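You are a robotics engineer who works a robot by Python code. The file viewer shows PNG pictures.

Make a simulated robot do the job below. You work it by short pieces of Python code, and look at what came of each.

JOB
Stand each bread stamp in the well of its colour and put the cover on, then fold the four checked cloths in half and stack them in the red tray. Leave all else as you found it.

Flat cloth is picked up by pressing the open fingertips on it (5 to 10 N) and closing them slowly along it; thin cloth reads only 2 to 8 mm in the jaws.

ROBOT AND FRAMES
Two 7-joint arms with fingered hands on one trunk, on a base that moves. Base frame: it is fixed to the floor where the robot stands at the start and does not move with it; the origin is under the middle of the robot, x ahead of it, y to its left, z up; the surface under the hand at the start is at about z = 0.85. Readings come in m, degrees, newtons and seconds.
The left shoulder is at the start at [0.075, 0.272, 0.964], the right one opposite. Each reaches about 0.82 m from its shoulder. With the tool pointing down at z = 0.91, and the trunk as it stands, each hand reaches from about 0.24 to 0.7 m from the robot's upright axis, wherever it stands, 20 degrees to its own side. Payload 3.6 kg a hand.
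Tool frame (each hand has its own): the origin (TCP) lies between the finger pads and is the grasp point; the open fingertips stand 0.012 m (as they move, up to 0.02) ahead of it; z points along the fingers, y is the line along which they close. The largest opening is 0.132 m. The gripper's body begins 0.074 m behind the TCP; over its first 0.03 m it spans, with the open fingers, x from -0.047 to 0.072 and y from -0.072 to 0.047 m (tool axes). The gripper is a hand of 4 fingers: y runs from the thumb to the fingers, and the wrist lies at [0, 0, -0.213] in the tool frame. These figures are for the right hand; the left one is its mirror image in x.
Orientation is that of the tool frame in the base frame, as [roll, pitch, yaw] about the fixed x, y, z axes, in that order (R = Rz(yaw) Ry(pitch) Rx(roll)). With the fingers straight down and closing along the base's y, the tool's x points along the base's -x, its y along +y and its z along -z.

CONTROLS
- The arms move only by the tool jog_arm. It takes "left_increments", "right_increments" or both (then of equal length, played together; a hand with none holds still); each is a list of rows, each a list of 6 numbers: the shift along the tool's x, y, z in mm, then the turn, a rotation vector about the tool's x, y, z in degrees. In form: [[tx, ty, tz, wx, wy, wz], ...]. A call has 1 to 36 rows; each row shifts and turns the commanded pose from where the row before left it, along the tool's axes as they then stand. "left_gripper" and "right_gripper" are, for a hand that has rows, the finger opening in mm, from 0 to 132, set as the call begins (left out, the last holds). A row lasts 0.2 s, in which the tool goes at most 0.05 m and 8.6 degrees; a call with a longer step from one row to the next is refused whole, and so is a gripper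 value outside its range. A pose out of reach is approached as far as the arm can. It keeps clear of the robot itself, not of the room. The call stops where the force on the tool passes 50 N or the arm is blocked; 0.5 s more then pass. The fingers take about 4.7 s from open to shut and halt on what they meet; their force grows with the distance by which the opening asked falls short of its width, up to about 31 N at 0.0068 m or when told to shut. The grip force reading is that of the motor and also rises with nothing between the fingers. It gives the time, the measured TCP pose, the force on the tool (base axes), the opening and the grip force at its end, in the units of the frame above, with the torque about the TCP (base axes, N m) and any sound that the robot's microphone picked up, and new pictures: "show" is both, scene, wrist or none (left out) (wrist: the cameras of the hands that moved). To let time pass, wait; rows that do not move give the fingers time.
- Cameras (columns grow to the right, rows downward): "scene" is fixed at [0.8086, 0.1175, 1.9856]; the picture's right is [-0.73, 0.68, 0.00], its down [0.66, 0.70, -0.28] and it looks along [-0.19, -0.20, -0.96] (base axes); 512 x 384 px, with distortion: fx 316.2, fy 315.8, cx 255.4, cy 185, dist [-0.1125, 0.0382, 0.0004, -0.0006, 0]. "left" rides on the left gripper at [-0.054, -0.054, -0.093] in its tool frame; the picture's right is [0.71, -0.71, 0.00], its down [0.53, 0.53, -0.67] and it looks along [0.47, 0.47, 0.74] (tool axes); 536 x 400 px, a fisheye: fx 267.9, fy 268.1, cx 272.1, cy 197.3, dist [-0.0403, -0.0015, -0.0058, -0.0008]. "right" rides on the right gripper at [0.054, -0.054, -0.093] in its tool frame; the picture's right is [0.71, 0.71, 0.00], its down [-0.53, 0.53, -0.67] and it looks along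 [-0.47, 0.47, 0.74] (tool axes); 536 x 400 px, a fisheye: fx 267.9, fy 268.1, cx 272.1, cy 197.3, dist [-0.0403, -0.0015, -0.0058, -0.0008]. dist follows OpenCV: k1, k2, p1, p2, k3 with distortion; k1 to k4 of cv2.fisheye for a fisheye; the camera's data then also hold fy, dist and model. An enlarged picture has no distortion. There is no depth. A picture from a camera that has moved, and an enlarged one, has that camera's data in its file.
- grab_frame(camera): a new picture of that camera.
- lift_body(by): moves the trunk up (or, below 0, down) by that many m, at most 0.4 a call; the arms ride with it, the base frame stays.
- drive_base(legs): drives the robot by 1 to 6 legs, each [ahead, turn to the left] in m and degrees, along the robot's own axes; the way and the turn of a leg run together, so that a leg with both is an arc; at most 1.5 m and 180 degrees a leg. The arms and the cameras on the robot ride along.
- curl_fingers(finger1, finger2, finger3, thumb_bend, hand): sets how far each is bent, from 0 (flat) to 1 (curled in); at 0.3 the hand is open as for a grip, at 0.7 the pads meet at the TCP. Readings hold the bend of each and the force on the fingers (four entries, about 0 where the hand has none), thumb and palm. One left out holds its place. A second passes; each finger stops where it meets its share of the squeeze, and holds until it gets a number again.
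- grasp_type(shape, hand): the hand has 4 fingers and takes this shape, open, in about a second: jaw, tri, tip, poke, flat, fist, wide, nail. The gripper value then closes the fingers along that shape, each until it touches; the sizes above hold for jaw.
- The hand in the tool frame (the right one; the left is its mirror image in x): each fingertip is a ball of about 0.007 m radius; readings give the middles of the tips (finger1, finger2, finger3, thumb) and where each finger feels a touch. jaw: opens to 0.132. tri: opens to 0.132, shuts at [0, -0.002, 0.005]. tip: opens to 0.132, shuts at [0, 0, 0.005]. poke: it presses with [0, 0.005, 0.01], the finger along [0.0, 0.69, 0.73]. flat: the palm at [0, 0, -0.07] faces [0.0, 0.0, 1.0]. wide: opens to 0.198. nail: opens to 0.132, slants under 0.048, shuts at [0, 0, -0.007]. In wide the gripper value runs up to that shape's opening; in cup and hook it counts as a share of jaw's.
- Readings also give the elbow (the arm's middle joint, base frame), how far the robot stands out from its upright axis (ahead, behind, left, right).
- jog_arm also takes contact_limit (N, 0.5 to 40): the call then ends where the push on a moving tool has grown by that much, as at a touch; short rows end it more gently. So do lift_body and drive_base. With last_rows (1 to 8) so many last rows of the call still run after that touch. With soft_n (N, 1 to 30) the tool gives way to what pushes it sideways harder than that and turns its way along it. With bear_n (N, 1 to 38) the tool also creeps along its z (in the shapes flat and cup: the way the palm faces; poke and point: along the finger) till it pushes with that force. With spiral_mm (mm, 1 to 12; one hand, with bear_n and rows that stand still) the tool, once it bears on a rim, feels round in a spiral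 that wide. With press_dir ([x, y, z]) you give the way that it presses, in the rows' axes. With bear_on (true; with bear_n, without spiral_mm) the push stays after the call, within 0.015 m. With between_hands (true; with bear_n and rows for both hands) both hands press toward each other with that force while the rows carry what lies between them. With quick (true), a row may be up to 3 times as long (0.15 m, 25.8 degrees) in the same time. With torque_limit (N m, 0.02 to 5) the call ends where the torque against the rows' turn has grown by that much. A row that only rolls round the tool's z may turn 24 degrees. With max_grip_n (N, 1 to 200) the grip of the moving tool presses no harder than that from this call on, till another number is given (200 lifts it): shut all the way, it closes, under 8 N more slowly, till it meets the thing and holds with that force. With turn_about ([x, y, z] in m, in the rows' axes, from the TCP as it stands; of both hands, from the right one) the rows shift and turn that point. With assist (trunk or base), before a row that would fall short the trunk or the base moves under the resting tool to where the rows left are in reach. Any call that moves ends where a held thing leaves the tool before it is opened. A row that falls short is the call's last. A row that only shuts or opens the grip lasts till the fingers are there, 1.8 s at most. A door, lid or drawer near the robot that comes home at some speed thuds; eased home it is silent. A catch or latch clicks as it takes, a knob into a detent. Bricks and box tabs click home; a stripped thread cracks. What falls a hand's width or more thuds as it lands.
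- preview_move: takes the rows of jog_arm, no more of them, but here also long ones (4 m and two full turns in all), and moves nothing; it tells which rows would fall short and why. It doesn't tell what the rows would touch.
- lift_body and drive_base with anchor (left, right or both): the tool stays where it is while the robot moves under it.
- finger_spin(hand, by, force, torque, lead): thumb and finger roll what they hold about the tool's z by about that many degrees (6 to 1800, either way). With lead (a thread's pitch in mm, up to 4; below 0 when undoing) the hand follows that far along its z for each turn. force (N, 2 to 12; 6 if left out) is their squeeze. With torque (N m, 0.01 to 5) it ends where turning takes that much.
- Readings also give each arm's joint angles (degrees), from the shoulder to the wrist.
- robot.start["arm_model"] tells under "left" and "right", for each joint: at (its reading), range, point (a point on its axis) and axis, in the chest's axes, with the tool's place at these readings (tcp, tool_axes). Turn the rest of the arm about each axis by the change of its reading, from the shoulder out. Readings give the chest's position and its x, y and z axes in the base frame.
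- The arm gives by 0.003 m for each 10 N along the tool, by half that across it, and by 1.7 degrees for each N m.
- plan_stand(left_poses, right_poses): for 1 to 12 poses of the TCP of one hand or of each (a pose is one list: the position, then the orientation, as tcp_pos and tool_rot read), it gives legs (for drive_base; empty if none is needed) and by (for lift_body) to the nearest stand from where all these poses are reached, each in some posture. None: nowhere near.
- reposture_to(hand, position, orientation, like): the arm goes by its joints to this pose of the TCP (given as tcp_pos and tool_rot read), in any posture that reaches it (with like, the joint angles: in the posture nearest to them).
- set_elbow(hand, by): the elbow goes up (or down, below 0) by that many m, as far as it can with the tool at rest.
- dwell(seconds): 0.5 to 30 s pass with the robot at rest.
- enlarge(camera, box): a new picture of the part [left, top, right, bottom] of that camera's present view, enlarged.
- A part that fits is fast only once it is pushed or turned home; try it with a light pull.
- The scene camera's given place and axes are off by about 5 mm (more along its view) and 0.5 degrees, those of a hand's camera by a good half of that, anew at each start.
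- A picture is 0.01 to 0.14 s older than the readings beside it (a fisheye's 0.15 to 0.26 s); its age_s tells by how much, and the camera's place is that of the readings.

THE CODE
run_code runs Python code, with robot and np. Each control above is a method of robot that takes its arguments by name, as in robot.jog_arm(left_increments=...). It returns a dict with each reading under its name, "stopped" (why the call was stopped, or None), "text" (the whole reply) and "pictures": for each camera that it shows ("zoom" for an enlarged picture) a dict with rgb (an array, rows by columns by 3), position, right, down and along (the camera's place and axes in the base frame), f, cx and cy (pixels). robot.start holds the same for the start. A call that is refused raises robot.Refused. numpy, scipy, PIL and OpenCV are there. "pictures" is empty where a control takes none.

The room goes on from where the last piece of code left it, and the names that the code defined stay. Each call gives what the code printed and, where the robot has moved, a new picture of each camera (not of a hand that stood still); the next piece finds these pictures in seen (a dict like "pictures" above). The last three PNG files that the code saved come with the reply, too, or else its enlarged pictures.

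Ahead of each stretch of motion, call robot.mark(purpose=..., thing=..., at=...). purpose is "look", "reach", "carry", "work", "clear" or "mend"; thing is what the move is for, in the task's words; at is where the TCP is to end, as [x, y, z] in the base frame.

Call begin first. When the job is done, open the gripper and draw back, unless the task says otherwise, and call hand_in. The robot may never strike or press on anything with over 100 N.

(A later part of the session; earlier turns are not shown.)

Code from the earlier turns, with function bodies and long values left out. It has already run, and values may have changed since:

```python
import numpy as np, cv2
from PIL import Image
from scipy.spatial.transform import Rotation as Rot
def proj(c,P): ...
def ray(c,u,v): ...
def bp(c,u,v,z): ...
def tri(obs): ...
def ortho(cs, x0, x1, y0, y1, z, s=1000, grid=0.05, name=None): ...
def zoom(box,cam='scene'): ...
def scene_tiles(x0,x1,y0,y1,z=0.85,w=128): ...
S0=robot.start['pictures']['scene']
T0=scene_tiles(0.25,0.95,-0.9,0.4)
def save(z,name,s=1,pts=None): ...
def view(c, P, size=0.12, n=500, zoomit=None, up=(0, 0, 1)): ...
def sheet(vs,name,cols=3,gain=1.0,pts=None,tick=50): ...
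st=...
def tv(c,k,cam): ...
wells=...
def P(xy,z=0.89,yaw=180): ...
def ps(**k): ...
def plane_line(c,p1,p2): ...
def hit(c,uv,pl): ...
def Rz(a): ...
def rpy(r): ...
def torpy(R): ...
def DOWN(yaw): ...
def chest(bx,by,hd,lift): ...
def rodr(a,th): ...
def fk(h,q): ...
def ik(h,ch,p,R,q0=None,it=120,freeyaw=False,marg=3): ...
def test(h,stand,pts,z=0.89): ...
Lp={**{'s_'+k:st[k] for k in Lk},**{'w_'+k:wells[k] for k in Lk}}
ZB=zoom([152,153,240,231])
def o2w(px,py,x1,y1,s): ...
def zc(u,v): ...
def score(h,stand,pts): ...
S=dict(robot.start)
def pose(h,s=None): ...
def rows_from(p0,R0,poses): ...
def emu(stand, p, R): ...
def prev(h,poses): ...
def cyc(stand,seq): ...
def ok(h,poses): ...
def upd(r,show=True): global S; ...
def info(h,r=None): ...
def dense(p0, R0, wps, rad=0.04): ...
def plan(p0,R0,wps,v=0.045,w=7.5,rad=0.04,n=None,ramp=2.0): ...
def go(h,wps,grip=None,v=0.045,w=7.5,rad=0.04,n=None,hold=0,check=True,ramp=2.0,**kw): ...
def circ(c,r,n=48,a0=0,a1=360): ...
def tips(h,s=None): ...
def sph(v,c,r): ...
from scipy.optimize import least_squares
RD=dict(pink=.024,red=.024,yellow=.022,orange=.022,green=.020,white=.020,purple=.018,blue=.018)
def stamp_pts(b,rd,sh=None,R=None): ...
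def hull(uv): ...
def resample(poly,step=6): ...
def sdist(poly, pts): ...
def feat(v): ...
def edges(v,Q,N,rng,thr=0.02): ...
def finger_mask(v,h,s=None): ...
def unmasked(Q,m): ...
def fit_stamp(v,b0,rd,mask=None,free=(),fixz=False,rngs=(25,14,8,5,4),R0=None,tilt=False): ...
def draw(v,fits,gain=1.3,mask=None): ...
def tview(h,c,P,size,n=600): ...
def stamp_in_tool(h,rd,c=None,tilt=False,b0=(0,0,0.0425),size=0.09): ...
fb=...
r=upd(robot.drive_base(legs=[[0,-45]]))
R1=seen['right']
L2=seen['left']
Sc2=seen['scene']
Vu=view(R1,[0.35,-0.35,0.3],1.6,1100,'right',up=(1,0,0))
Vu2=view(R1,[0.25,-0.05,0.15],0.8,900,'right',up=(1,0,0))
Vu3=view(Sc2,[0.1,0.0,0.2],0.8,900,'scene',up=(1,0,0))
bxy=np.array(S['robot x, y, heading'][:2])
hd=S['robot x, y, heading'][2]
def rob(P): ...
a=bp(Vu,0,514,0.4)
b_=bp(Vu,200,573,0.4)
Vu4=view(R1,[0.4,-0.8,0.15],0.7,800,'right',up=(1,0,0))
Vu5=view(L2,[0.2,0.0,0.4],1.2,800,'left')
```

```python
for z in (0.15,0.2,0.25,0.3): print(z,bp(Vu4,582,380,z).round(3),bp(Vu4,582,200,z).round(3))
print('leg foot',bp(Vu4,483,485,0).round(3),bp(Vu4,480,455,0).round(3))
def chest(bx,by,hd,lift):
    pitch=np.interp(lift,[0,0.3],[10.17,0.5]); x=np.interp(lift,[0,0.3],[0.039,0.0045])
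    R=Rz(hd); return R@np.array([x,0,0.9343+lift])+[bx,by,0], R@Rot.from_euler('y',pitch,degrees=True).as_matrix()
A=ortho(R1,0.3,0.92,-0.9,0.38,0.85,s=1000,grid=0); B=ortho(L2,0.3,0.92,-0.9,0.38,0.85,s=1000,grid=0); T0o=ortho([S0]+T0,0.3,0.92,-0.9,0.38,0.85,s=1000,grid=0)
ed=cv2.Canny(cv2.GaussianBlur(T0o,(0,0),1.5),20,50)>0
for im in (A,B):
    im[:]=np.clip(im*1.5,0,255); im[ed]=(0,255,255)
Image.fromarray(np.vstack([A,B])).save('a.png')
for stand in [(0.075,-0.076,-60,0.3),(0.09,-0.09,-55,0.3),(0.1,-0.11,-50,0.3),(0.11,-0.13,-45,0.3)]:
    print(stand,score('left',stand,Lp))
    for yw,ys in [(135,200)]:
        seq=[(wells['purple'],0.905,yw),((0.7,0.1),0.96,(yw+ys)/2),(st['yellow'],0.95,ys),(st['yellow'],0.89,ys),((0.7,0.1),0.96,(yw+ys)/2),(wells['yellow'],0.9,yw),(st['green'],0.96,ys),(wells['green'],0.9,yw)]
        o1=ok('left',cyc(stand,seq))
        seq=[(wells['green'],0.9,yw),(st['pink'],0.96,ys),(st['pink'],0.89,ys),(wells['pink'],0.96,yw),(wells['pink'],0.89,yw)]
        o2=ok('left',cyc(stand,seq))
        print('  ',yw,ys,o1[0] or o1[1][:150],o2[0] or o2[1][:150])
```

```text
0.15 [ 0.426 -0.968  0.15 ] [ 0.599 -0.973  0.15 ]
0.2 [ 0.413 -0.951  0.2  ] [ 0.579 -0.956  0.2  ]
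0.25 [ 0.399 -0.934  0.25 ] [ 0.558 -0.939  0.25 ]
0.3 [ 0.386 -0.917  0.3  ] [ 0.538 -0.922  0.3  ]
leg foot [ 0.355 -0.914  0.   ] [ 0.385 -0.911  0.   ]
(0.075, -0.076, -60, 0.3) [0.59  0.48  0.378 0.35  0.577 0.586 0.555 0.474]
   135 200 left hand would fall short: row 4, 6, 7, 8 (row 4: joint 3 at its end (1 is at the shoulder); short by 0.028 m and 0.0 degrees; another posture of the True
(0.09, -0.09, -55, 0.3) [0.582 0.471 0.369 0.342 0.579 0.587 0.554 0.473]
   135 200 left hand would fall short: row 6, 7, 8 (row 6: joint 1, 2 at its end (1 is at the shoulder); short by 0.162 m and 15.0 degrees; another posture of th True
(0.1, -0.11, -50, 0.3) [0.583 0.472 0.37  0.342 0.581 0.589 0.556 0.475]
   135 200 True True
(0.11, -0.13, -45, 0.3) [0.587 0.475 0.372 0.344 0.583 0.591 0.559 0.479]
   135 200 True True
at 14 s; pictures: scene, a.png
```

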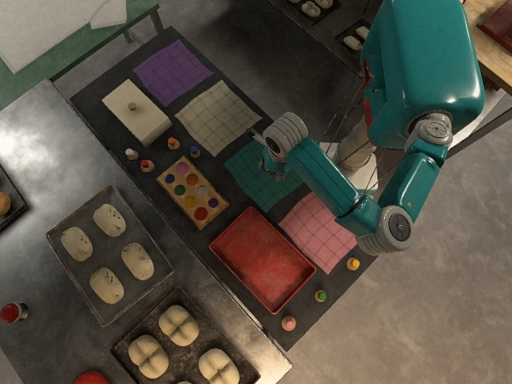

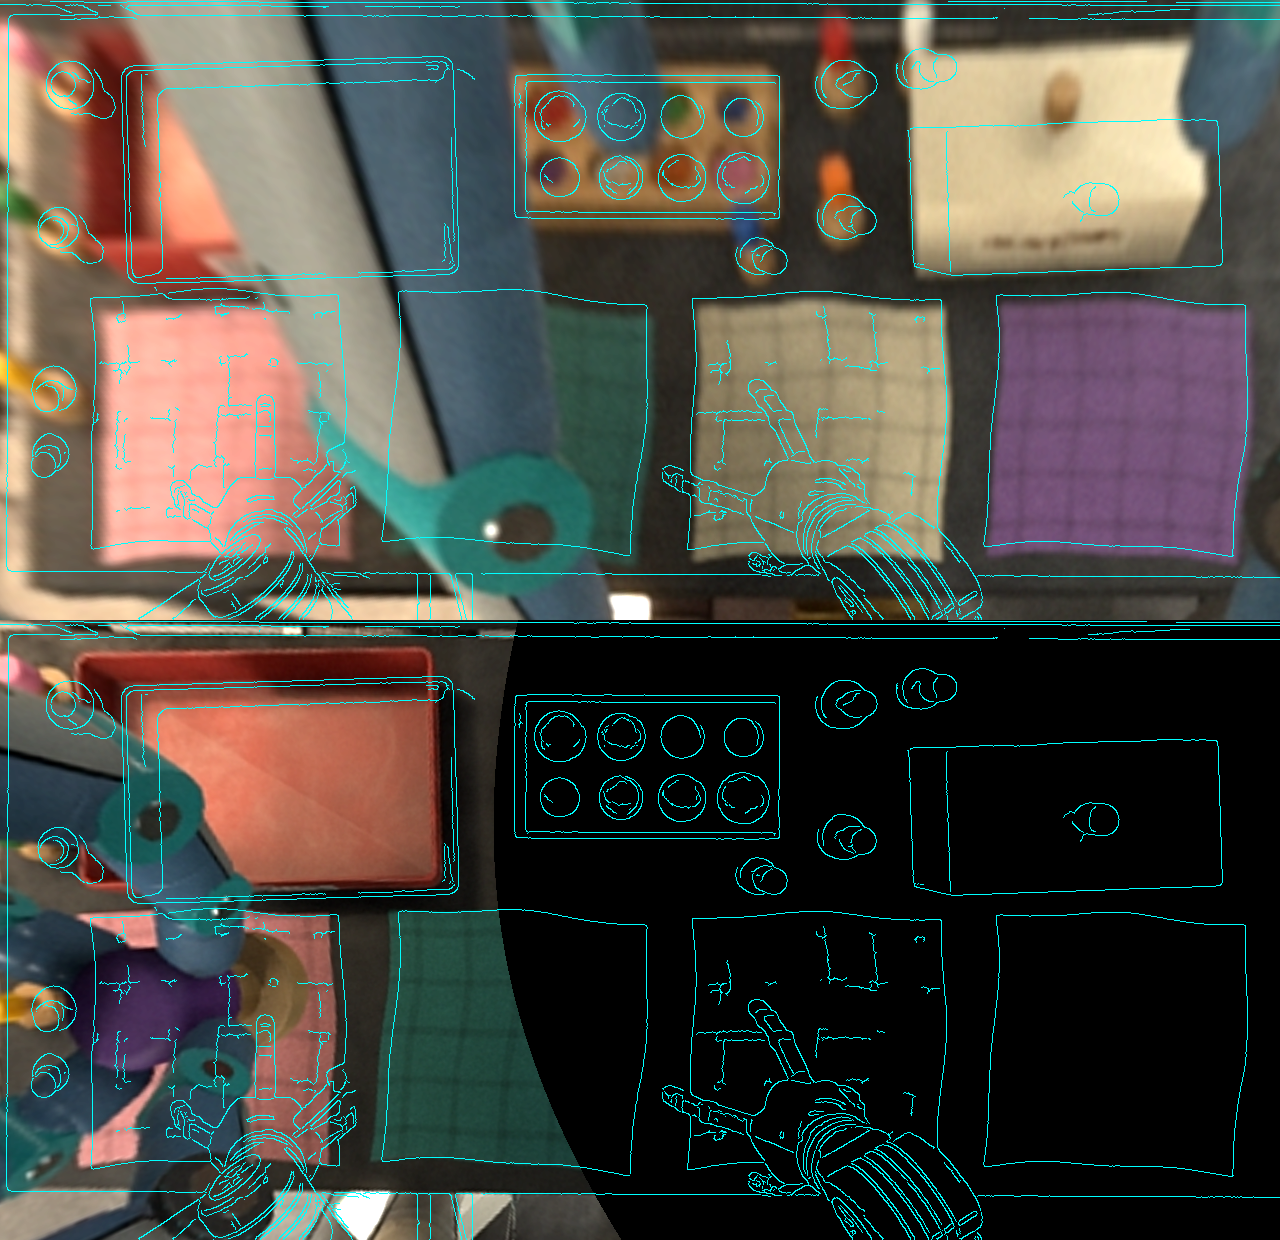

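View /workdir/runs/start0/a.png

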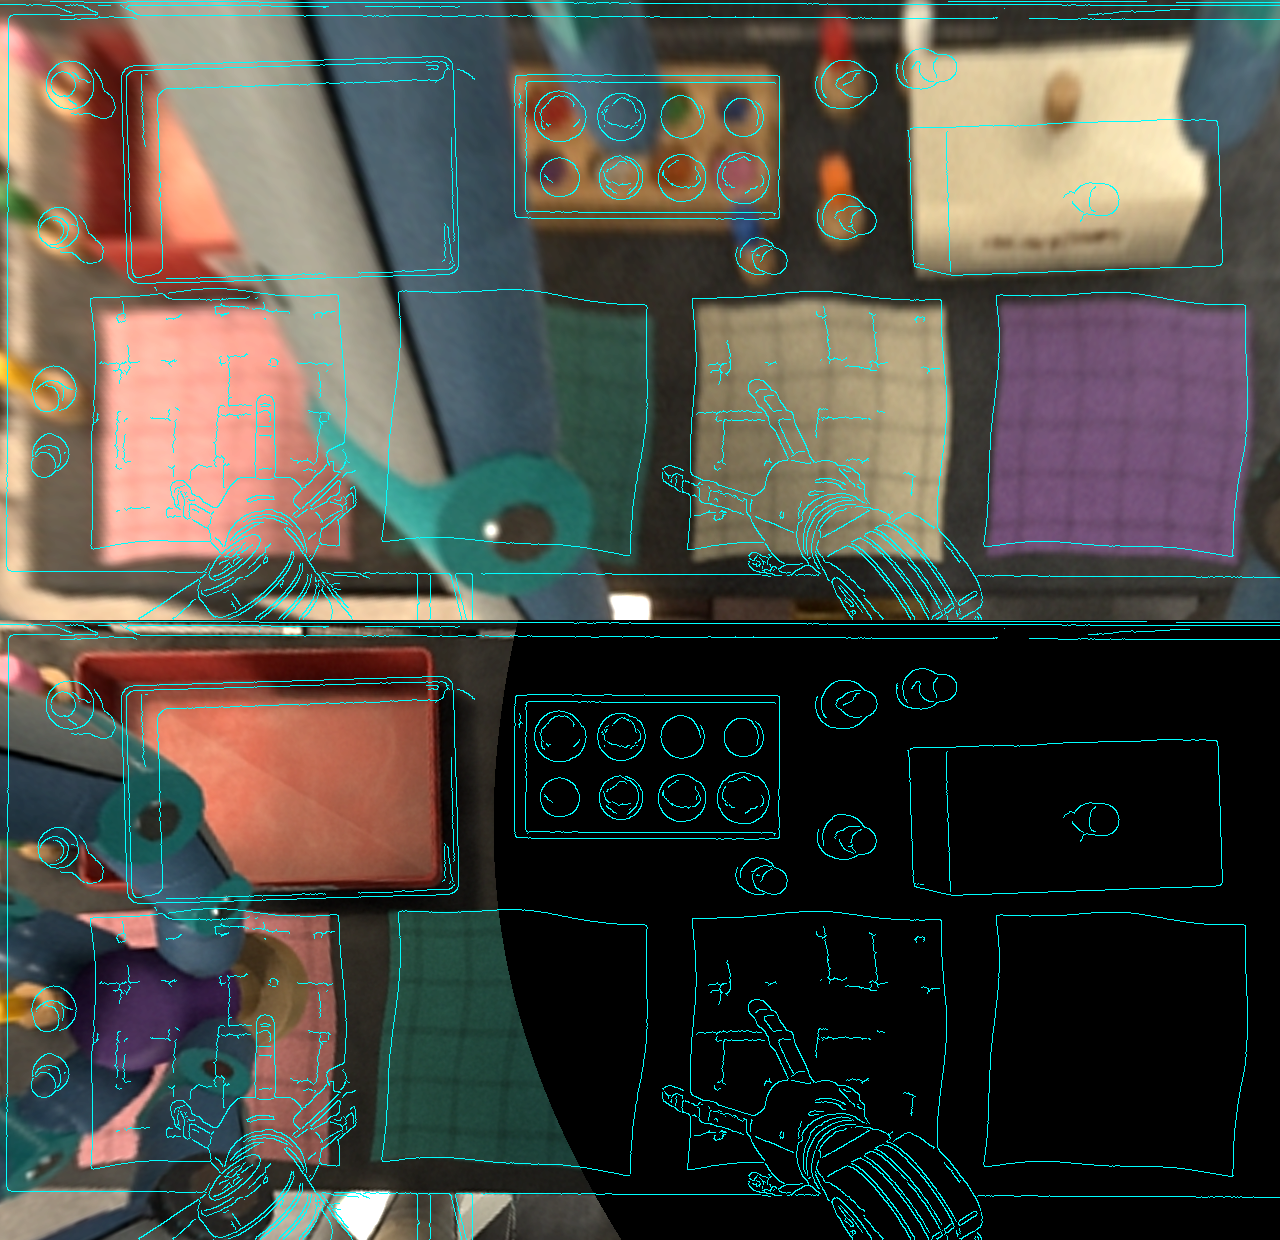

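```python
def chk(stand,yw=135,ys=200):
    seq=[(wells['purple'],0.905,yw),((0.7,0.1),0.96,(yw+ys)/2),((0.526,0.332),0.945,ys),((0.526,0.332),0.89,ys),((0.7,0.1),0.96,(yw+ys)/2),(wells['yellow'],0.9,yw),(st['green'],0.96,ys),(wells['green'],0.9,yw)]
    o1=ok('left',cyc(stand,seq))
    seq=[(wells['green'],0.9,yw),(st['pink'],0.96,ys),(st['pink'],0.89,ys),(wells['pink'],0.96,yw),(wells['pink'],0.89,yw)]
    o2=ok('left',cyc(stand,seq))
    print(stand,o1[0] or o1[1][:120],o2[0] or o2[1][:120]); return o1[0] and o2[0]
res=[chk(s) for s in [(0.119,-0.112,-50,0.3),(0.115,-0.12,-48,0.3),(0.115,-0.13,-48,0.3),(0.125,-0.12,-46,0.3),(0.105,-0.12,-48,0.3),(0.12,-0.11,-46,0.3)]]
if res[1] and res[3]:
    r=upd(robot.drive_base(legs=[[0.055,-20],[0.112,18]])); print(r['text'])
```

```text
(0.119, -0.112, -50, 0.3) True True
(0.115, -0.12, -48, 0.3) True True
(0.115, -0.13, -48, 0.3) True True
(0.125, -0.12, -46, 0.3) True True
(0.105, -0.12, -48, 0.3) True True
(0.12, -0.11, -46, 0.3) True True
t: 18.3
left_tcp_pos: [0.5831, -0.2571, 1.1944]
left_tool_rot: [-179.6, 0.3, 127.8]
left_ft_force: [0.2, -0.2, -0.3]
left_wrist_torque: [0.03, 0.02, -0.01]
left_grip_width: 0.0197
left_grip_force: 11.9
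left_shape: jaw
left_bend: [0.64, 0.64, 0.65, 0.64]
left_finger forces: [10.8, 11.6, 10.6, 0.1, 11.8, 0.0]
left_fingertips: [[-0.0169, -0.0004, 0.0042], [0.0001, 0.0176, 0.005], [0.0163, 0.0008, 0.0054], [0.0003, -0.0161, 0.0056]]
left_touch: [[-0.0127, 0.0007, 0.0052], [0.0002, 0.0129, 0.005], [0.0117, -0.0007, 0.0047], [-0.0001, -0.0125, 0.0049]]
left_joint angles: [88.7, 78.7, -63.8, 101.7, -72.5, 101.9, -34.8]
left_elbow: [0.64, 0.0209, 1.3389]
right_tcp_pos: [0.0409, -0.6174, 1.3244]
right_tool_rot: [179.8, 0.2, 117.7]
right_ft_force: [-0.2, 0.0, 0.1]
right_wrist_torque: [0.0, -0.02, -0.01]
right_grip_width: 0.132
right_grip_force: 0.0
right_shape: jaw
right_bend: [0.3, 0.3, 0.3, 0.3]
right_finger forces: [0.0, 0.0, 0.0, 0.0, 0.0, 0.0]
right_fingertips: [[0.072, 0.0001, 0.0049], [-0.0001, 0.0716, 0.0052], [-0.0719, 0.0003, 0.0045], [-0.0001, -0.0733, 0.005]]
right_joint angles: [110.5, 59.9, -72.4, 66.2, 108.9, -115.1, -54.7]
right_elbow: [-0.1771, -0.4739, 1.4069]
trunk travel left (down, up): [-0.512, 0.164]
robot x, y, heading: [0.0739, -0.0338, -62.0]
stands out: [0.58, 0.26, 0.59, 0.49]
chest position: [0.0774, -0.0372, 1.2343]
chest axes: [[0.4671, -0.8842, -0.0096], [0.8842, 0.4671, -0.0001], [0.0046, -0.0085, 1.0]]
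stops so far: 1
stopped in leg 2: the robot was blocked (the scanner: something stands in the base's way); the commanded pose is now the measured one
at 18 s; pictures: scene, right, left
```

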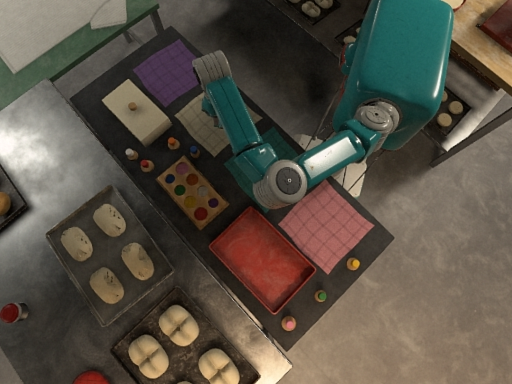

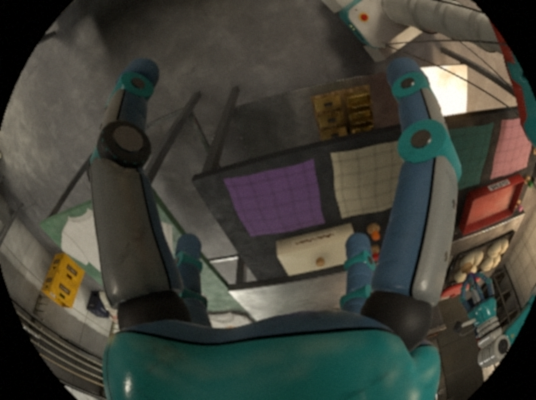

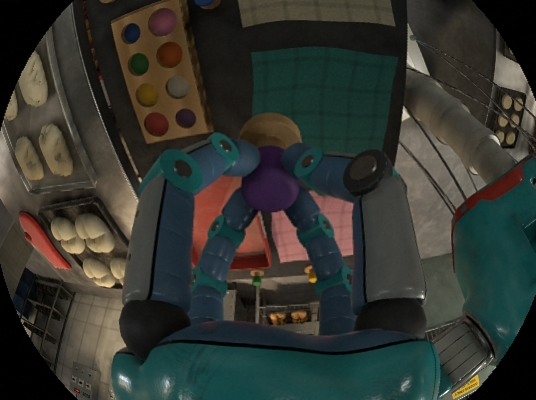

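```python
L3=seen['left']; S3=dict(S)
off=np.array([-0.003,0.009])
WL={k:np.array(v)+[0,0.002]+off for k,v in wells.items()}
for lift in (0.3,0.35,0.4):
  stand=(0.0739,-0.0338,-62,lift)
  for yw,ys in [(135,200),(135,160),(160,240),(110,130)]:
    seq=[(WL['purple'],0.905,yw),((0.72,0.1),0.96,(yw+ys)/2),((0.62,0.33),0.955,ys),((0.526,0.332),0.94,ys),((0.526,0.332),0.893,ys),((0.526,0.332),0.94,ys),((0.62,0.31),0.955,ys),((0.72,0.1),0.96,(yw+ys)/2),(WL['yellow'],0.9,yw),((0.688,0.33),0.94,ys),(WL['green'],0.93,yw),(WL['green'],0.9,yw)]
    o1=ok('left',cyc(stand,seq))
    print(lift,yw,ys,o1[0] or o1[1][:330])
```

```text
0.3 135 200 left hand would fall short: row 5 (row 5: joint 3 at its end (1 is at the shoulder); short by 0.022 m and 0.0 degrees; another posture of the arm reaches the last pose; with assist the robot looks for a place from which the rows are in reach)
left fingertips at the last pose, as now bent (base frame): [[0.813, -0.299, 0.895], [0
0.3 135 160 left hand would fall short: row 5 (row 5: joint 3 at its end (1 is at the shoulder); short by 0.022 m and 0.0 degrees; another posture of the arm reaches the last pose; with assist the robot looks for a place from which the rows are in reach)
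left fingertips at the last pose, as now bent (base frame): [[0.813, -0.299, 0.895], [0
0.3 160 240 left hand would fall short: row 5 (row 5: joint 3 at its end (1 is at the shoulder); short by 0.022 m and 0.0 degrees; another posture of the arm reaches the last pose; with assist the robot looks for a place from which the rows are in reach)
left fingertips at the last pose, as now bent (base frame): [[0.817, -0.293, 0.895], [0
0.3 110 130 left hand would fall short: row 5 (row 5: joint 3, 7 at its end (1 is at the shoulder); short by 0.022 m and 0.0 degrees; another posture of the arm reaches the last pose; with assist the robot looks for a place from which the rows are in reach)
left fingertips at the last pose, as now bent (base frame): [[0.807, -0.303, 0.895],
0.35 135 200 left hand would fall short: row 4, 5, 6, 9, 10, 11, 12 (row 4: joint 3 at its end (1 is at the shoulder); short by 0.03 m and 0.0 degrees; another posture of the arm reaches the last pose; with assist the robot looks for a place from which the rows are in reach)
left fingertips at the last pose, as now bent (base frame): [[0.813
0.35 135 160 left hand would fall short: row 4, 5, 6, 9, 10, 11, 12 (row 4: joint 3, 7 at its end (1 is at the shoulder); short by 0.028 m and 0.0 degrees; another posture of the arm reaches the last pose; with assist the robot looks for a place from which the rows are in reach)
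left fingertips at the last pose, as now bent (base frame): [[0
0.35 160 240 left hand would fall short: row 4, 9, 10, 11, 12 (row 4: joint 3 at its end (1 is at the shoulder); short by 0.03 m and 0.0 degrees; another posture of the arm reaches the last pose; with assist the robot looks for a place from which the rows are in reach)
left fingertips at the last pose, as now bent (base frame): [[0.817, -0.2
0.35 110 130 left hand would fall short: row 4, 5, 6 (row 4: joint 3, 7 at its end (1 is at the shoulder); short by 0.037 m and 0.0 degrees; another posture of the arm reaches the last pose; with assist the robot looks for a place from which the rows are in reach)
left fingertips at the last pose, as now bent (base frame): [[0.807, -0.303, 0
0.4 135 200 left hand would fall short: row 4, 5, 6, 7, 11, 12 (row 4: joint 3, 7 at its end (1 is at the shoulder); short by 0.061 m and 0.0 degrees; the last pose is in reach with the trunk moved by -0.05 m; with assist the robot looks for a place from which the rows are in reach)
left fingertips at the last pose, as now bent (base frame)
0.4 135 160 left hand would fall short: row 3, 4, 5, 6, 7, 11, 12 (row 3: joint 3, 7 at its end (1 is at the shoulder); short by 0.012 m and 1.0 degrees; the last pose is in reach with the trunk moved by -0.05 m; with assist the robot looks for a place from which the rows are in reach)
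left fingertips at the last pose, as now bent (base fra
0.4 160 240 left hand would fall short: row 11, 12 (row 11: the arm is stretched; short by 0.01 m and 1.0 degrees; the last pose is in reach with the trunk moved by -0.05 m; with assist the robot looks for a place from which the rows are in reach)
left fingertips at the last pose, as now bent (base frame): [[0.817, -0.293, 0.795], [0.807, -
0.4 110 130 left hand would fall short: row 3, 4, 5, 6, 7, 10, 11, 12 (row 3: joint 3, 7 at its end (1 is at the shoulder); short by 0.033 m and 1.0 degrees; the last pose is in reach with the trunk moved by -0.05 m; with assist the robot looks for a place from which the rows are in reach)
left fingertips at the last pose, as now bent (base
at 18 s; pictures: scene
```

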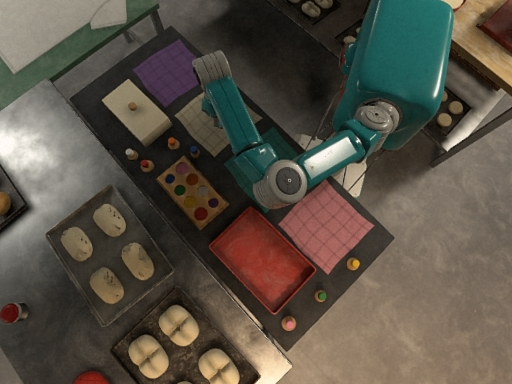

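```python
WB={'red':(0.03,0.09),'yellow':(0.03,0.03),'green':(0.03,-0.03),'blue':(0.03,-0.09),'purple':(-0.03,0.09),'white':(-0.03,0.03),'orange':(-0.03,-0.03),'pink':(-0.03,-0.09)}
BD=dict(depth=0.010,gap=0.0015,ux=0.064,uy=0.124,lx=0.070,ly=0.130,hu=0.010,hl=0.008)
filled=[]
def box(ax,ay,z0,z1): return np.array([[sx*ax,sy*ay,z] for sx in(-1,1) for sy in(-1,1) for z in(z0,z1)])
def stamp_mask(v,b,rd,grow=5):
    K,D=stamp_pts(np.array(b),rd); m=np.zeros(v['rgb'].shape[:2],np.uint8)
    for X in (K,D,np.vstack([circ(np.array(b)+[0,0,0.005],0.009),circ(np.array(b)+[0,0,0.03],0.009)])):
        uv=proj(v,X)
        if np.abs(uv).max()<1e4: cv2.fillConvexPoly(m,hull(uv).astype(np.int32),1)
    return cv2.dilate(m,np.ones((2*grow+1,2*grow+1),np.uint8))
def hand_mask(v,h,s=None,near=False):
    s=s or S; p,R=pose(h,s); m=np.zeros(v['rgb'].shape[:2],np.uint8)
    for i,t in enumerate(np.array(s[h+'_fingertips'])):
        if near and i in (1,2): continue
        u=np.r_[t[:2]/np.linalg.norm(t[:2]),0]
        chain=[(t,0.0085),(t+u*0.013-[0,0,0.015],0.012),(t+u*0.024-[0,0,0.034],0.015),(u*0.036-[0,0,0.06],0.015)]
        for (a,ra),(b,rb) in zip(chain[:-1],chain[1:]):
            uv=proj(v,np.vstack([sph(v,p+R@a,ra),sph(v,p+R@b,rb)])); uv=uv[np.abs(uv).max(1)<2e4]
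            if len(uv)>5: cv2.fillConvexPoly(m,hull(uv).astype(np.int32),1)
    return m
def finger_mask(v,h,s=None): return hand_mask(v,h,s,near=True)
def fit_board(v,x0,mask=None,rngs=(20,12,7,4,3),free=(),tilt=False,outline=True,use=None):
    # x0 = cx,cy,ztop,yaw(deg)
    def unpack(x):
        d=dict(BD)
        for i,k in enumerate(free): d[k]=x[6+i]
        return x[:3],Rot.from_rotvec(np.array([x[4]*tilt,x[5]*tilt,x[3]])*10).as_matrix(),d
    x=np.r_[x0[:3],np.radians(x0[3])/10,0,0,[BD[k] for k in free]]
    ks=[k for k in (use or WB) if k not in filled]
    def sil(x):
        c,R,d=unpack(x); out={}
        for k in ks:
            r=RD[k]+d['gap']; w=np.r_[WB[k],0]
            out[k]=(proj(v,circ(w,r,48)@R.T+c),proj(v,circ(w-[0,0,d['depth']],r,48)@R.T+c))
        if outline:
            uv=proj(v,np.vstack([box(d['ux'],d['uy'],0,-d['hu']),box(d['lx'],d['ly'],-d['hu'],-d['hu']-d['hl'])])@R.T+c)
            out['o']=(hull(uv),)
        return out
    m=np.zeros(v['rgb'].shape[:2],np.uint8) if mask is None else mask.copy()
    c,R,d=unpack(x)
    for k in filled: m|=stamp_mask(v,c+R@np.r_[WB[k],-d['depth']],RD[k],8)
    m|=cv2.dilate((v['rgb'].max(2)==0).astype(np.uint8),np.ones((9,9),np.uint8))&(cv2.dilate(cv2.erode((v['rgb'].max(2)==0).astype(np.uint8),np.ones((7,7),np.uint8)),np.ones((17,17),np.uint8)))
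    for rng in rngs:
        s=sil(x); E={}
        for k,ps in s.items():
            if max(np.abs(p).max() for p in ps)>1e5: continue
            e=[]
            for i,P_ in enumerate(ps):
                Q,N=resample(P_,6 if k!='o' else 10); o=unmasked(Q,m)&unmasked(Q+N*rng,m)&unmasked(Q-N*rng,m)
                if len(ps)==2: o&=sdist(ps[1-i],Q)<-2
                if o.any(): e.append(edges(v,Q[o],N[o],rng))
            if e and sum(map(len,e)): E[k]=np.vstack(e)
        def res(x):
            s=sil(x); return np.r_[np.concatenate([np.max([sdist(p,e) for p in s[k]],0)*(1 if k!='o' else 0.7) for k,e in E.items()]),x[4]*100,x[5]*100]
        sol=least_squares(res,x,loss='cauchy',f_scale=max(1,rng/5),x_scale=1e-3,max_nfev=25); x=sol.x
    c,R,d=unpack(x)
    out=dict(c=c,R=R,d=d,yaw=np.degrees(x[3]*10),err=float(np.median(abs(sol.fun))),n={k:len(e) for k,e in E.items()},polys=[p for ps in sil(x).values() for p in ps],pts=np.vstack(list(E.values())),mask=m,v=v)
    out['w']={k:c+R@np.r_[WB[k],0] for k in WB}
    print('board',c.round(4),'yaw',round(out['yaw'],2),'up',R[:,2].round(3),'err',round(out['err'],2),out['n'],{k:round(d[k],4) for k in free})
    return out
Vs=view(S0,[0.773,-0.265,0.868],0.3,900); Vs=view(ZB,[0.773,-0.265,0.868],0.3,900,up=(1,0,0))
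fbs=fit_board(Vs,[0.7733,-0.2655,0.868,-0.2],rngs=(5,4,3),free=('depth','gap','lx','ly'))
Vl=view(L3,[0.77,-0.257,0.868],0.3,900,'left')
fbl=fit_board(Vl,[0.77,-0.257,0.868,-0.2],free=('depth',),rngs=(30,20,12,7,4,3))
sheet([draw(Vs,[fbs]),draw(Vl,[fbl],gain=1.8)],'a.png',cols=2)
```

```text
board [ 0.7733 -0.2644  0.8703] yaw -0.23 up [-0.  0.  1.] err 0.09 {'red': 63, 'yellow': 59, 'green': 52, 'blue': 47, 'purple': 48, 'white': 54, 'orange': 57, 'pink': 63, 'o': 234} {'depth': np.float64(0.0096), 'gap': np.float64(0.0009), 'lx': np.float64(0.0709), 'ly': np.float64(0.1308)}
board [ 0.7737 -0.2594  0.8745] yaw -0.91 up [ 0. -0.  1.] err 0.43 {'red': 9, 'o': 231} {'depth': np.float64(0.0012)}
at 18 s; pictures: a.png
```

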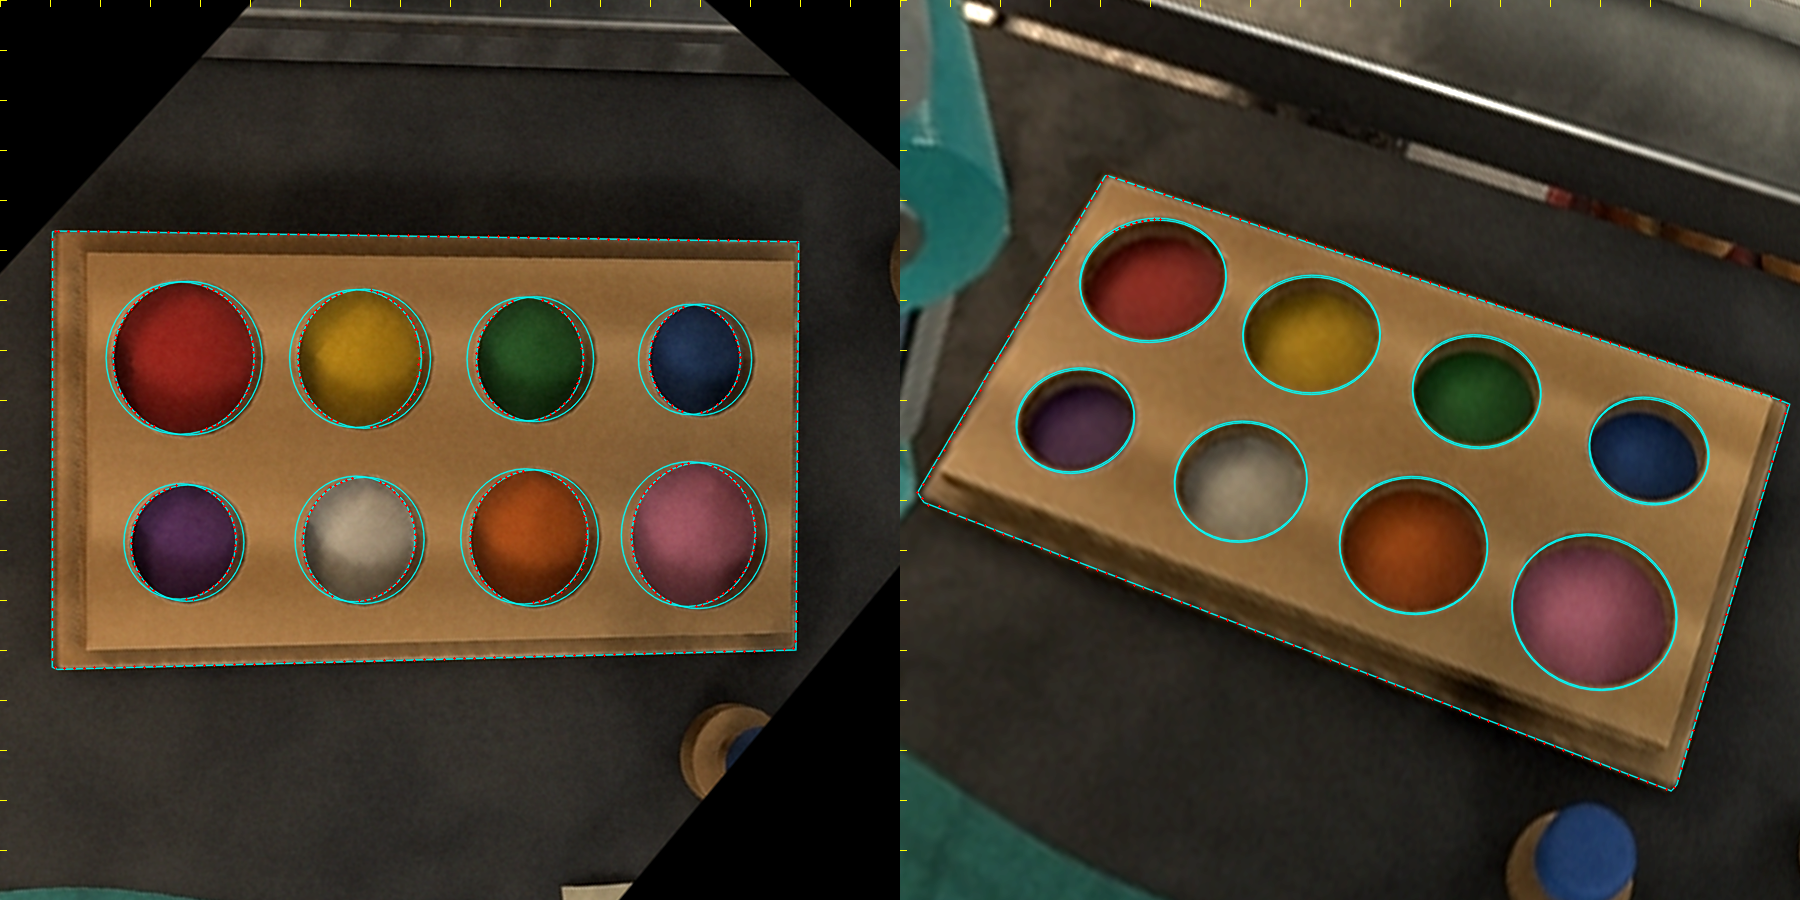

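```python
BD.update(depth=0.0097,gap=0.0012,lx=0.0705,ly=0.1305)
fbl=fit_board(Vl,[0.7737,-0.2594,0.872,-0.5],rngs=(20,12,7,4,3))
w=fbl['w']['purple']; print(w)
Rh=DOWN(135); tl=fb['tool']
tgt=np.r_[w[:2],0.871+0.020]-Rh@tl
robot.mark(purpose='carry',thing='purple bread stamp',at=[round(float(tgt[0]),3),round(float(tgt[1]),3),0.904])
r=go('left',[([tgt[0]-0.005,tgt[1]-0.002,1.02],Rh),(tgt,Rh)],rad=0.06,v=0.04)
def look_well(h,k,x0,b0):
    c=robot.grab_frame(camera=h)['pictures'][h]
    fs=stamp_in_tool(h,RD[k],c,b0=b0)
    p,R=pose(h); wp=np.r_[x0[:3]]+Rz(x0[3])@np.r_[WB[k],0]
    d=c['position']-p; d[2]=0
    v=tview(h,c,wp+0.2*d,0.2,900)
    m=hand_mask(v,h)|stamp_mask(v,fs['b'],RD[k],6)
    fbd=fit_board(v,x0,mask=m,rngs=(25,14,8,5,4))
    e=fbd['w'][k]-fs['b']; print('well - stamp (mm)',(e*1000).round(1))
    a=draw(fs['v'],[fs],mask=fs['m']); a['rgb']=cv2.resize(a['rgb'],(900,900))
    sheet([draw(v,[fbd],gain=1.6,mask=fbd['mask']),a],'a.png',cols=2)
    return fs,fbd,e
fs,fbd,e=look_well('left','purple',[*fbl['c'][:2],0.871,fbl['yaw']],tl)
```

```text
board [ 0.7749 -0.259   0.8722] yaw -0.85 up [ 0. -0.  1.] err 0.54 {'red': 59, 'yellow': 56, 'green': 52, 'blue': 48, 'purple': 48, 'white': 55, 'orange': 61, 'pink': 70, 'o': 231} {}
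[ 0.74619851 -0.1685811   0.87215965]
left t 21.0 pos [0.7448, -0.1694, 0.9346] rot [179.9, 0.2, 135.1] F [-0.2, 0.1, -0.3] w 0.02 gf 11.5 ff [11.3, 11.0, 10.8, 0.0, 11.4, 0.0] stopped None
stamp base [ 0.746  -0.168   0.8908] in tool [ 0.3  1.7 43.8] err 0.49 (68, 47) up [0. 0. 1.]
board [ 0.7696 -0.2559  0.8697] yaw -0.74 up [ 0. -0.  1.] err 0.49 {'red': 52, 'yellow': 103, 'green': 27, 'purple': 33, 'white': 78, 'orange': 32, 'o': 84} {}
well - stamp (mm) [ -5.3   2.5 -21.1]
at 21 s; pictures: scene, left, a.png
```

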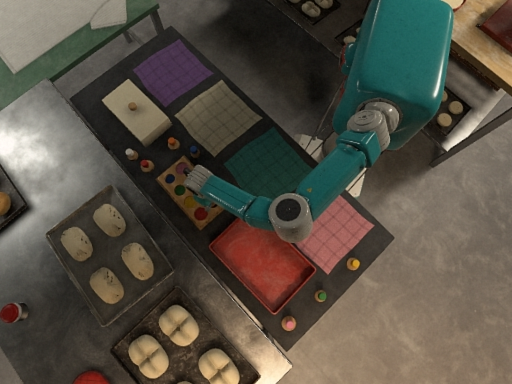

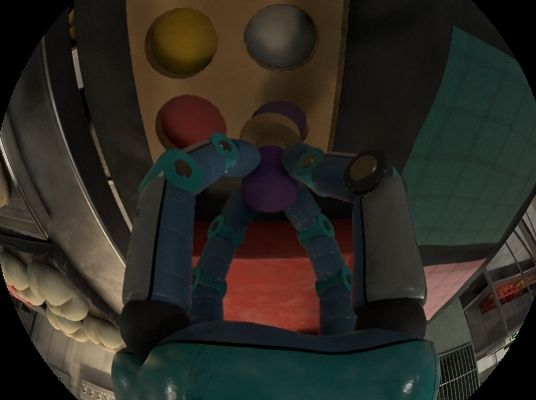

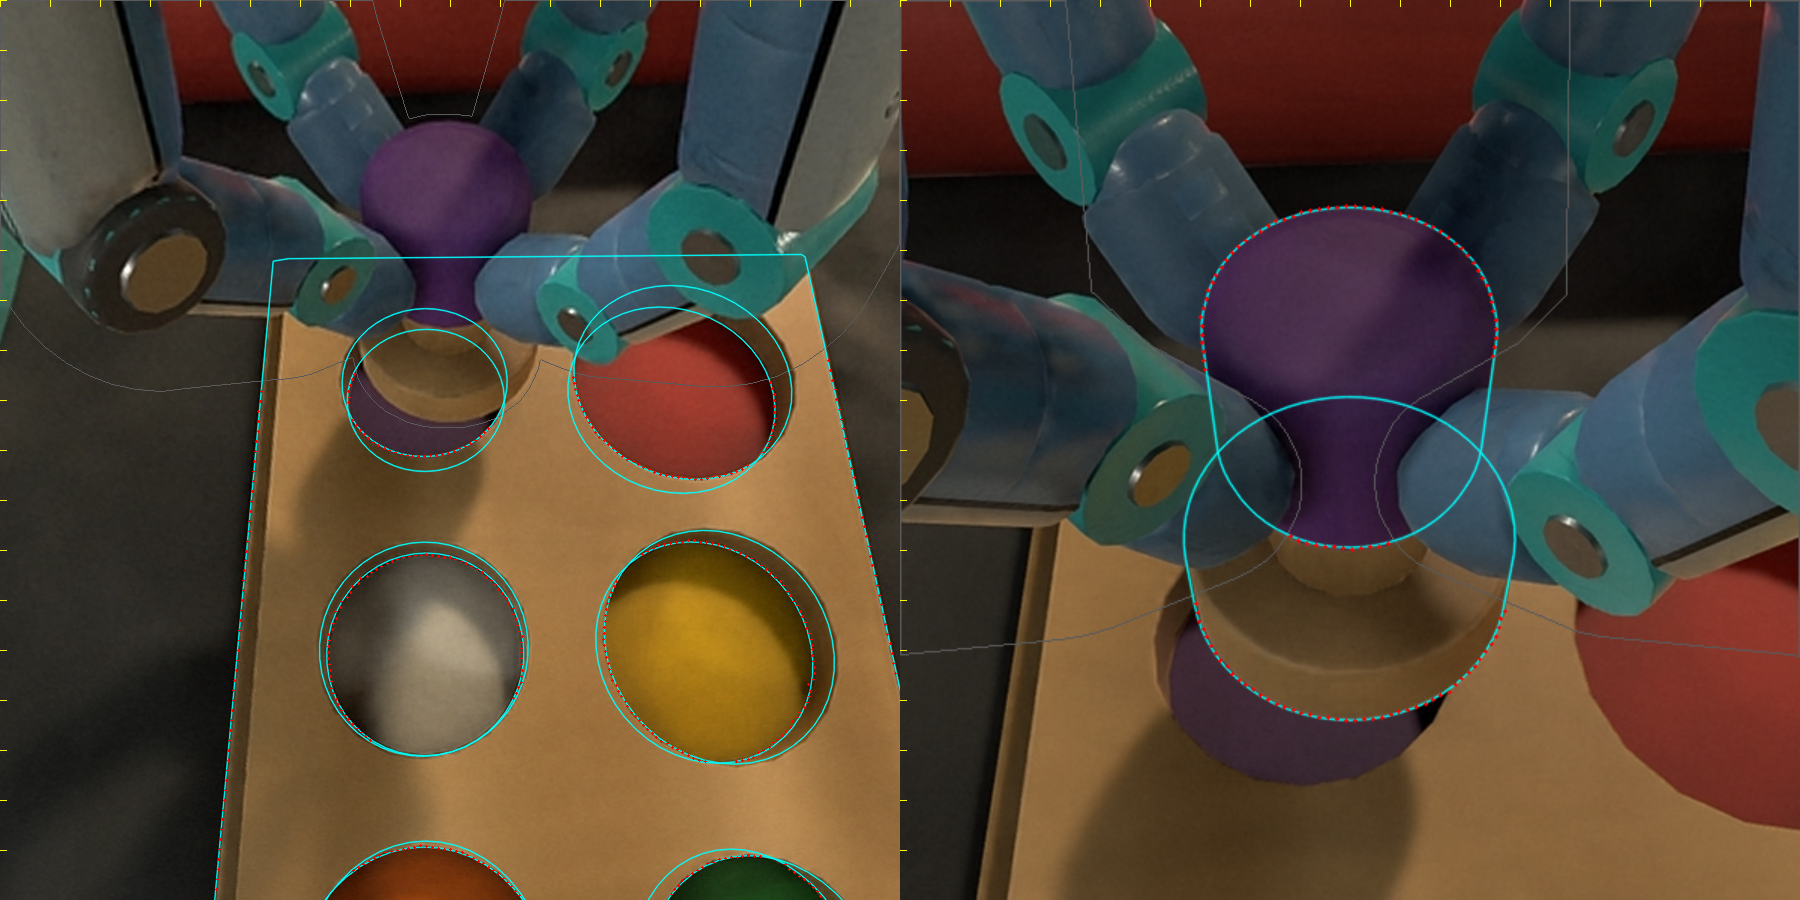

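```python
p,R=pose('left')
r=go('left',[(p+[e[0],e[1],e[2]+0.003],R)],v=0.012,ramp=1)
fs,fbd,e=look_well('left','purple',[*fbd['c'],fbd['yaw']],fs['tool'])
```

```text
left t 22.1 pos [0.7396, -0.1671, 0.9168] rot [179.9, 0.1, 135.0] F [0.1, 0.0, -0.1] w 0.0197 gf 11.8 ff [11.2, 10.8, 10.6, 0.0, 11.4, 0.0] stopped None
stamp base [ 0.7405 -0.1661  0.8734] in tool [ 0.2  1.2 43.4] err 0.49 (66, 49) up [0. 0. 1.]
board [ 0.7694 -0.2555  0.8709] yaw -0.92 up [ 0. -0.  1.] err 0.53 {'red': 46, 'yellow': 110, 'green': 11, 'white': 91, 'orange': 25, 'o': 68} {}
well - stamp (mm) [ 0.4  1.1 -2.5]
at 22 s; pictures: scene, left, a.png
```

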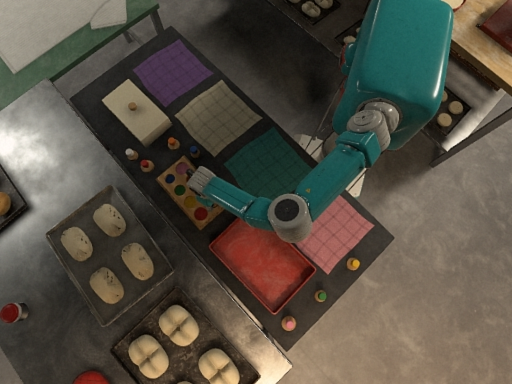

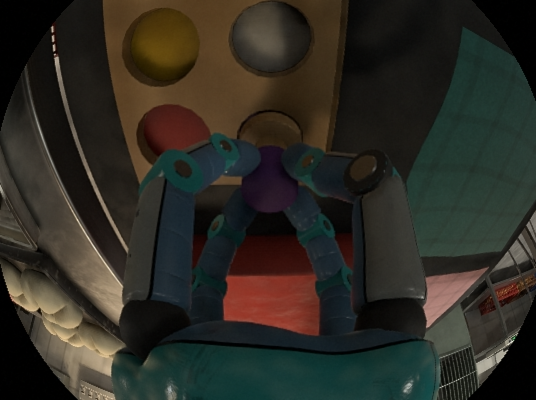

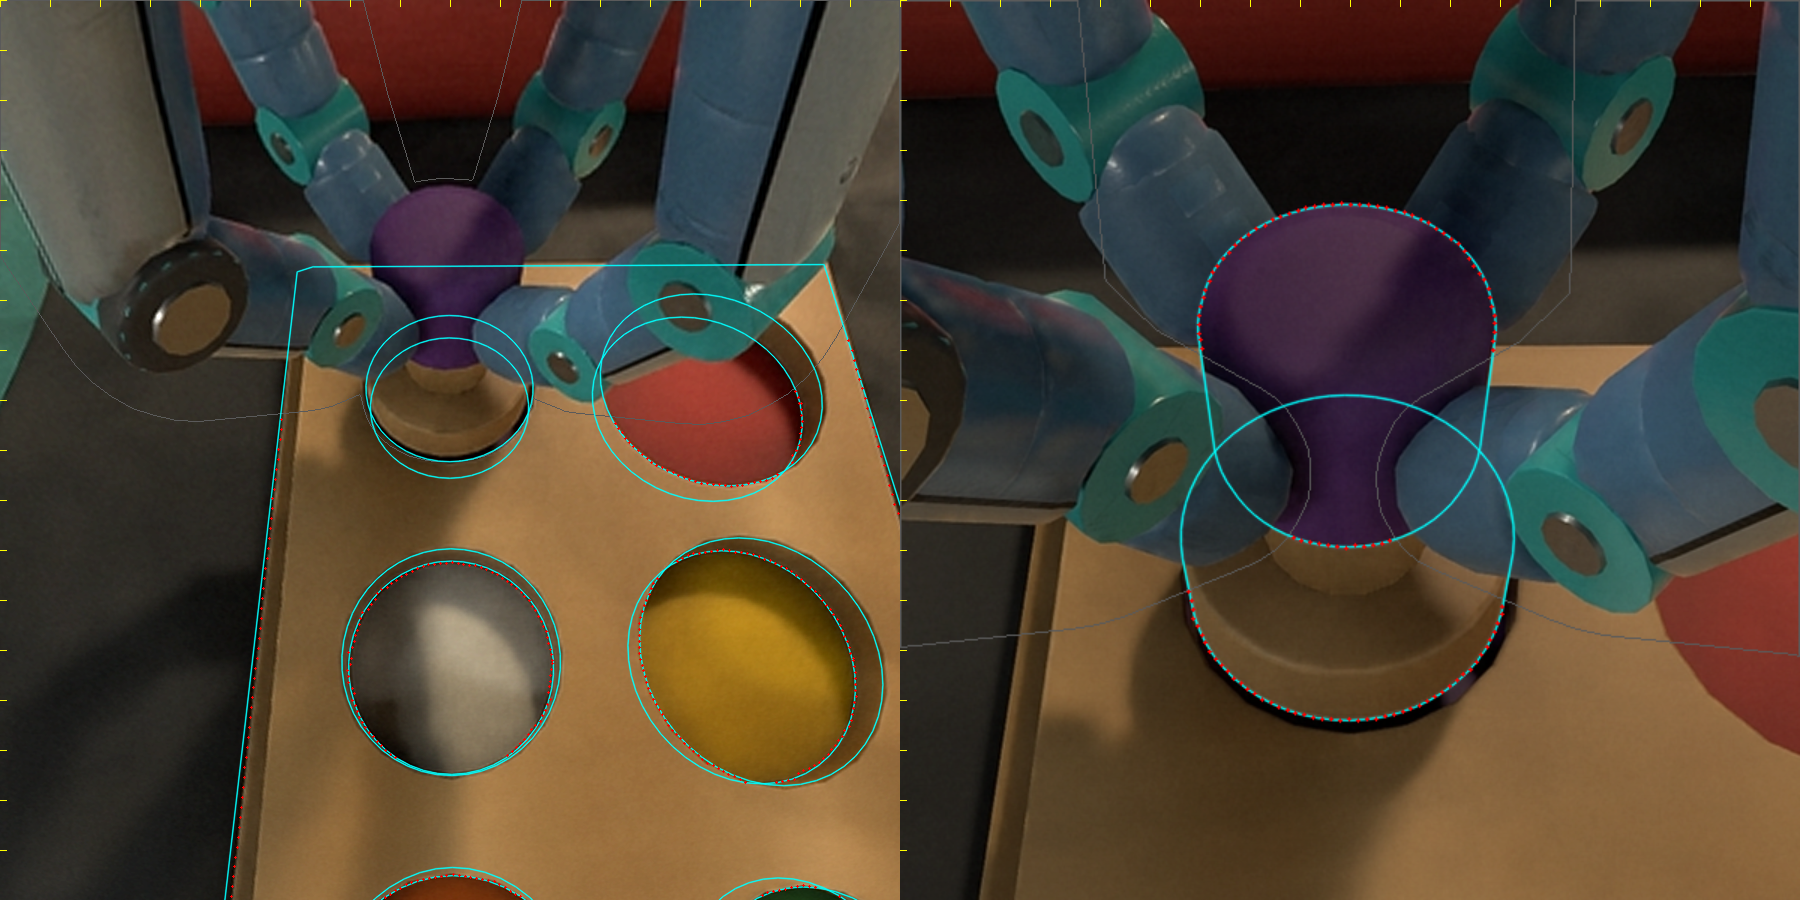

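```python
def rel(h,steps,**kw):
    # steps: world shifts per row
    p,R=pose(h); rows=[[*map(float,R.T@np.array(s)*1000),0,0,0] for s in steps]
    r=upd(robot.jog_arm(**{h+'_increments':rows},**kw)); info(h); return r
z0=S['left_tcp_pos'][2]
r=rel('left',[[e[0]*0.8,e[1]*0.8,-0.001]]+[[0,0,-0.004]]*2+[[0,0,-0.002]]*3,contact_limit=3)
print(z0-S['left_tcp_pos'][2]); print(r['text'][-300:])
```

```text
left t 23.9 pos [0.7402, -0.1659, 0.9058] rot [179.9, 0.1, 135.0] F [0.3, -0.2, 1.2] w 0.0194 gf 12.0 ff [11.9, 11.5, 10.9, 0.0, 11.7, 0.0] stopped stopped in row 6 (left hand): the force on the tool changed by as much as was asked; the commanded pose now lies on the row's line, as far along as the tool got
0.010999999999999899
ition: [0.0769, -0.0367, 1.2342]
chest axes: [[0.4683, -0.8835, -0.0091], [0.8836, 0.4683, 0.0001], [0.0041, -0.0081, 1.0]]
stops so far: 1
stopped in row 6 (left hand): the force on the tool changed by as much as was asked; the commanded pose now lies on the row's line, as far along as the tool got
at 24 s; pictures: scene, left
```

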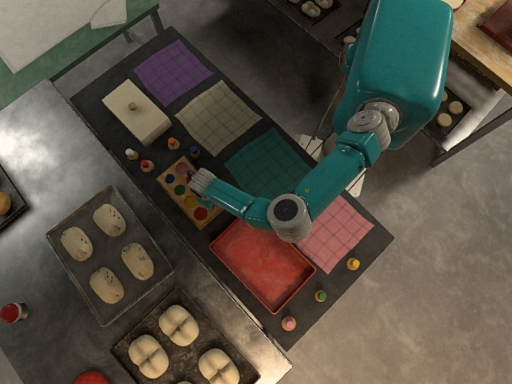

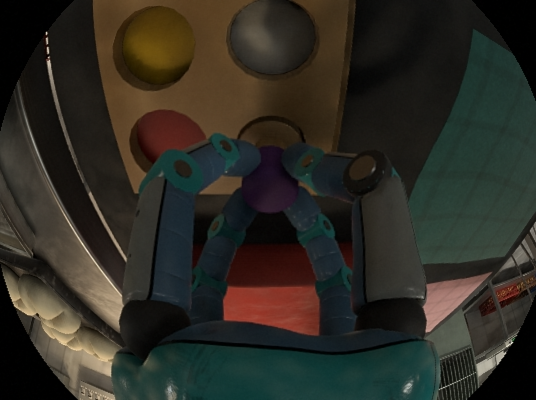

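```python
BRD=[*fbd['c'],fbd['yaw']]; WL={k:v[:2] for k,v in fbd['w'].items()}
T1=scene_tiles(0.42,0.9,0.27,0.38,w=100)
_=ortho(T1,0.38,0.9,0.2,0.4,0.861,s=1800,name='a.png')
p,R=pose('left'); up=(p[:2],0.955,135)
for lift in (0.3,0.28,0.26):
  stand=(0.0739,-0.0338,-62,lift)
  for yw,ys in [(135,200),(160,240)]:
    seq=[up,((0.72,0.1),0.96,(yw+ys)/2),((0.62,0.33),0.955,ys),((0.526,0.332),0.93,ys),((0.526,0.332),0.893,ys),((0.526,0.332),0.94,ys),((0.62,0.31),0.955,ys),((0.72,0.1),0.96,(yw+ys)/2),(WL['yellow'],0.9,yw),((0.688,0.33),0.94,ys),(WL['green'],0.93,yw),(WL['green'],0.9,yw)]
    o1=ok('left',cyc(stand,seq))
    print(lift,yw,ys,o1[0] or o1[1][:130])
stand=(0.0739,-0.0338,-62,0.3)
seq=[up,((0.688,0.33),0.95,190),((0.688,0.33),0.893,190),((0.688,0.33),0.955,190),(WL['green'],0.96,135),(WL['green'],0.9,135),(WL['green'],0.96,135),((0.832,0.32),0.95,190),((0.832,0.32),0.893,190),((0.832,0.32),0.96,190),(WL['pink'],0.97,135),(WL['pink'],0.9,135)]
print(ok('left',cyc(stand,seq)))
print(score('left',stand,{k:v for k,v in WL.items()}))
```

```text
0.3 135 200 True
0.3 160 240 True
0.28 135 200 True
0.28 160 240 True
0.26 135 200 True
0.26 160 240 True
(True, 'every row is in reach\nleft fingertips at the last pose, as now bent (base frame): [[0.75, -0.357, 0.895], [0.751, -0.333, 0.895], [0.727, -0.334, 0.895], [0.727, -0.356, 0.895]]')
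[0.534 0.562 0.594 0.63  0.482 0.512 0.547 0.586]
at 24 s; pictures: scene, a.png
```

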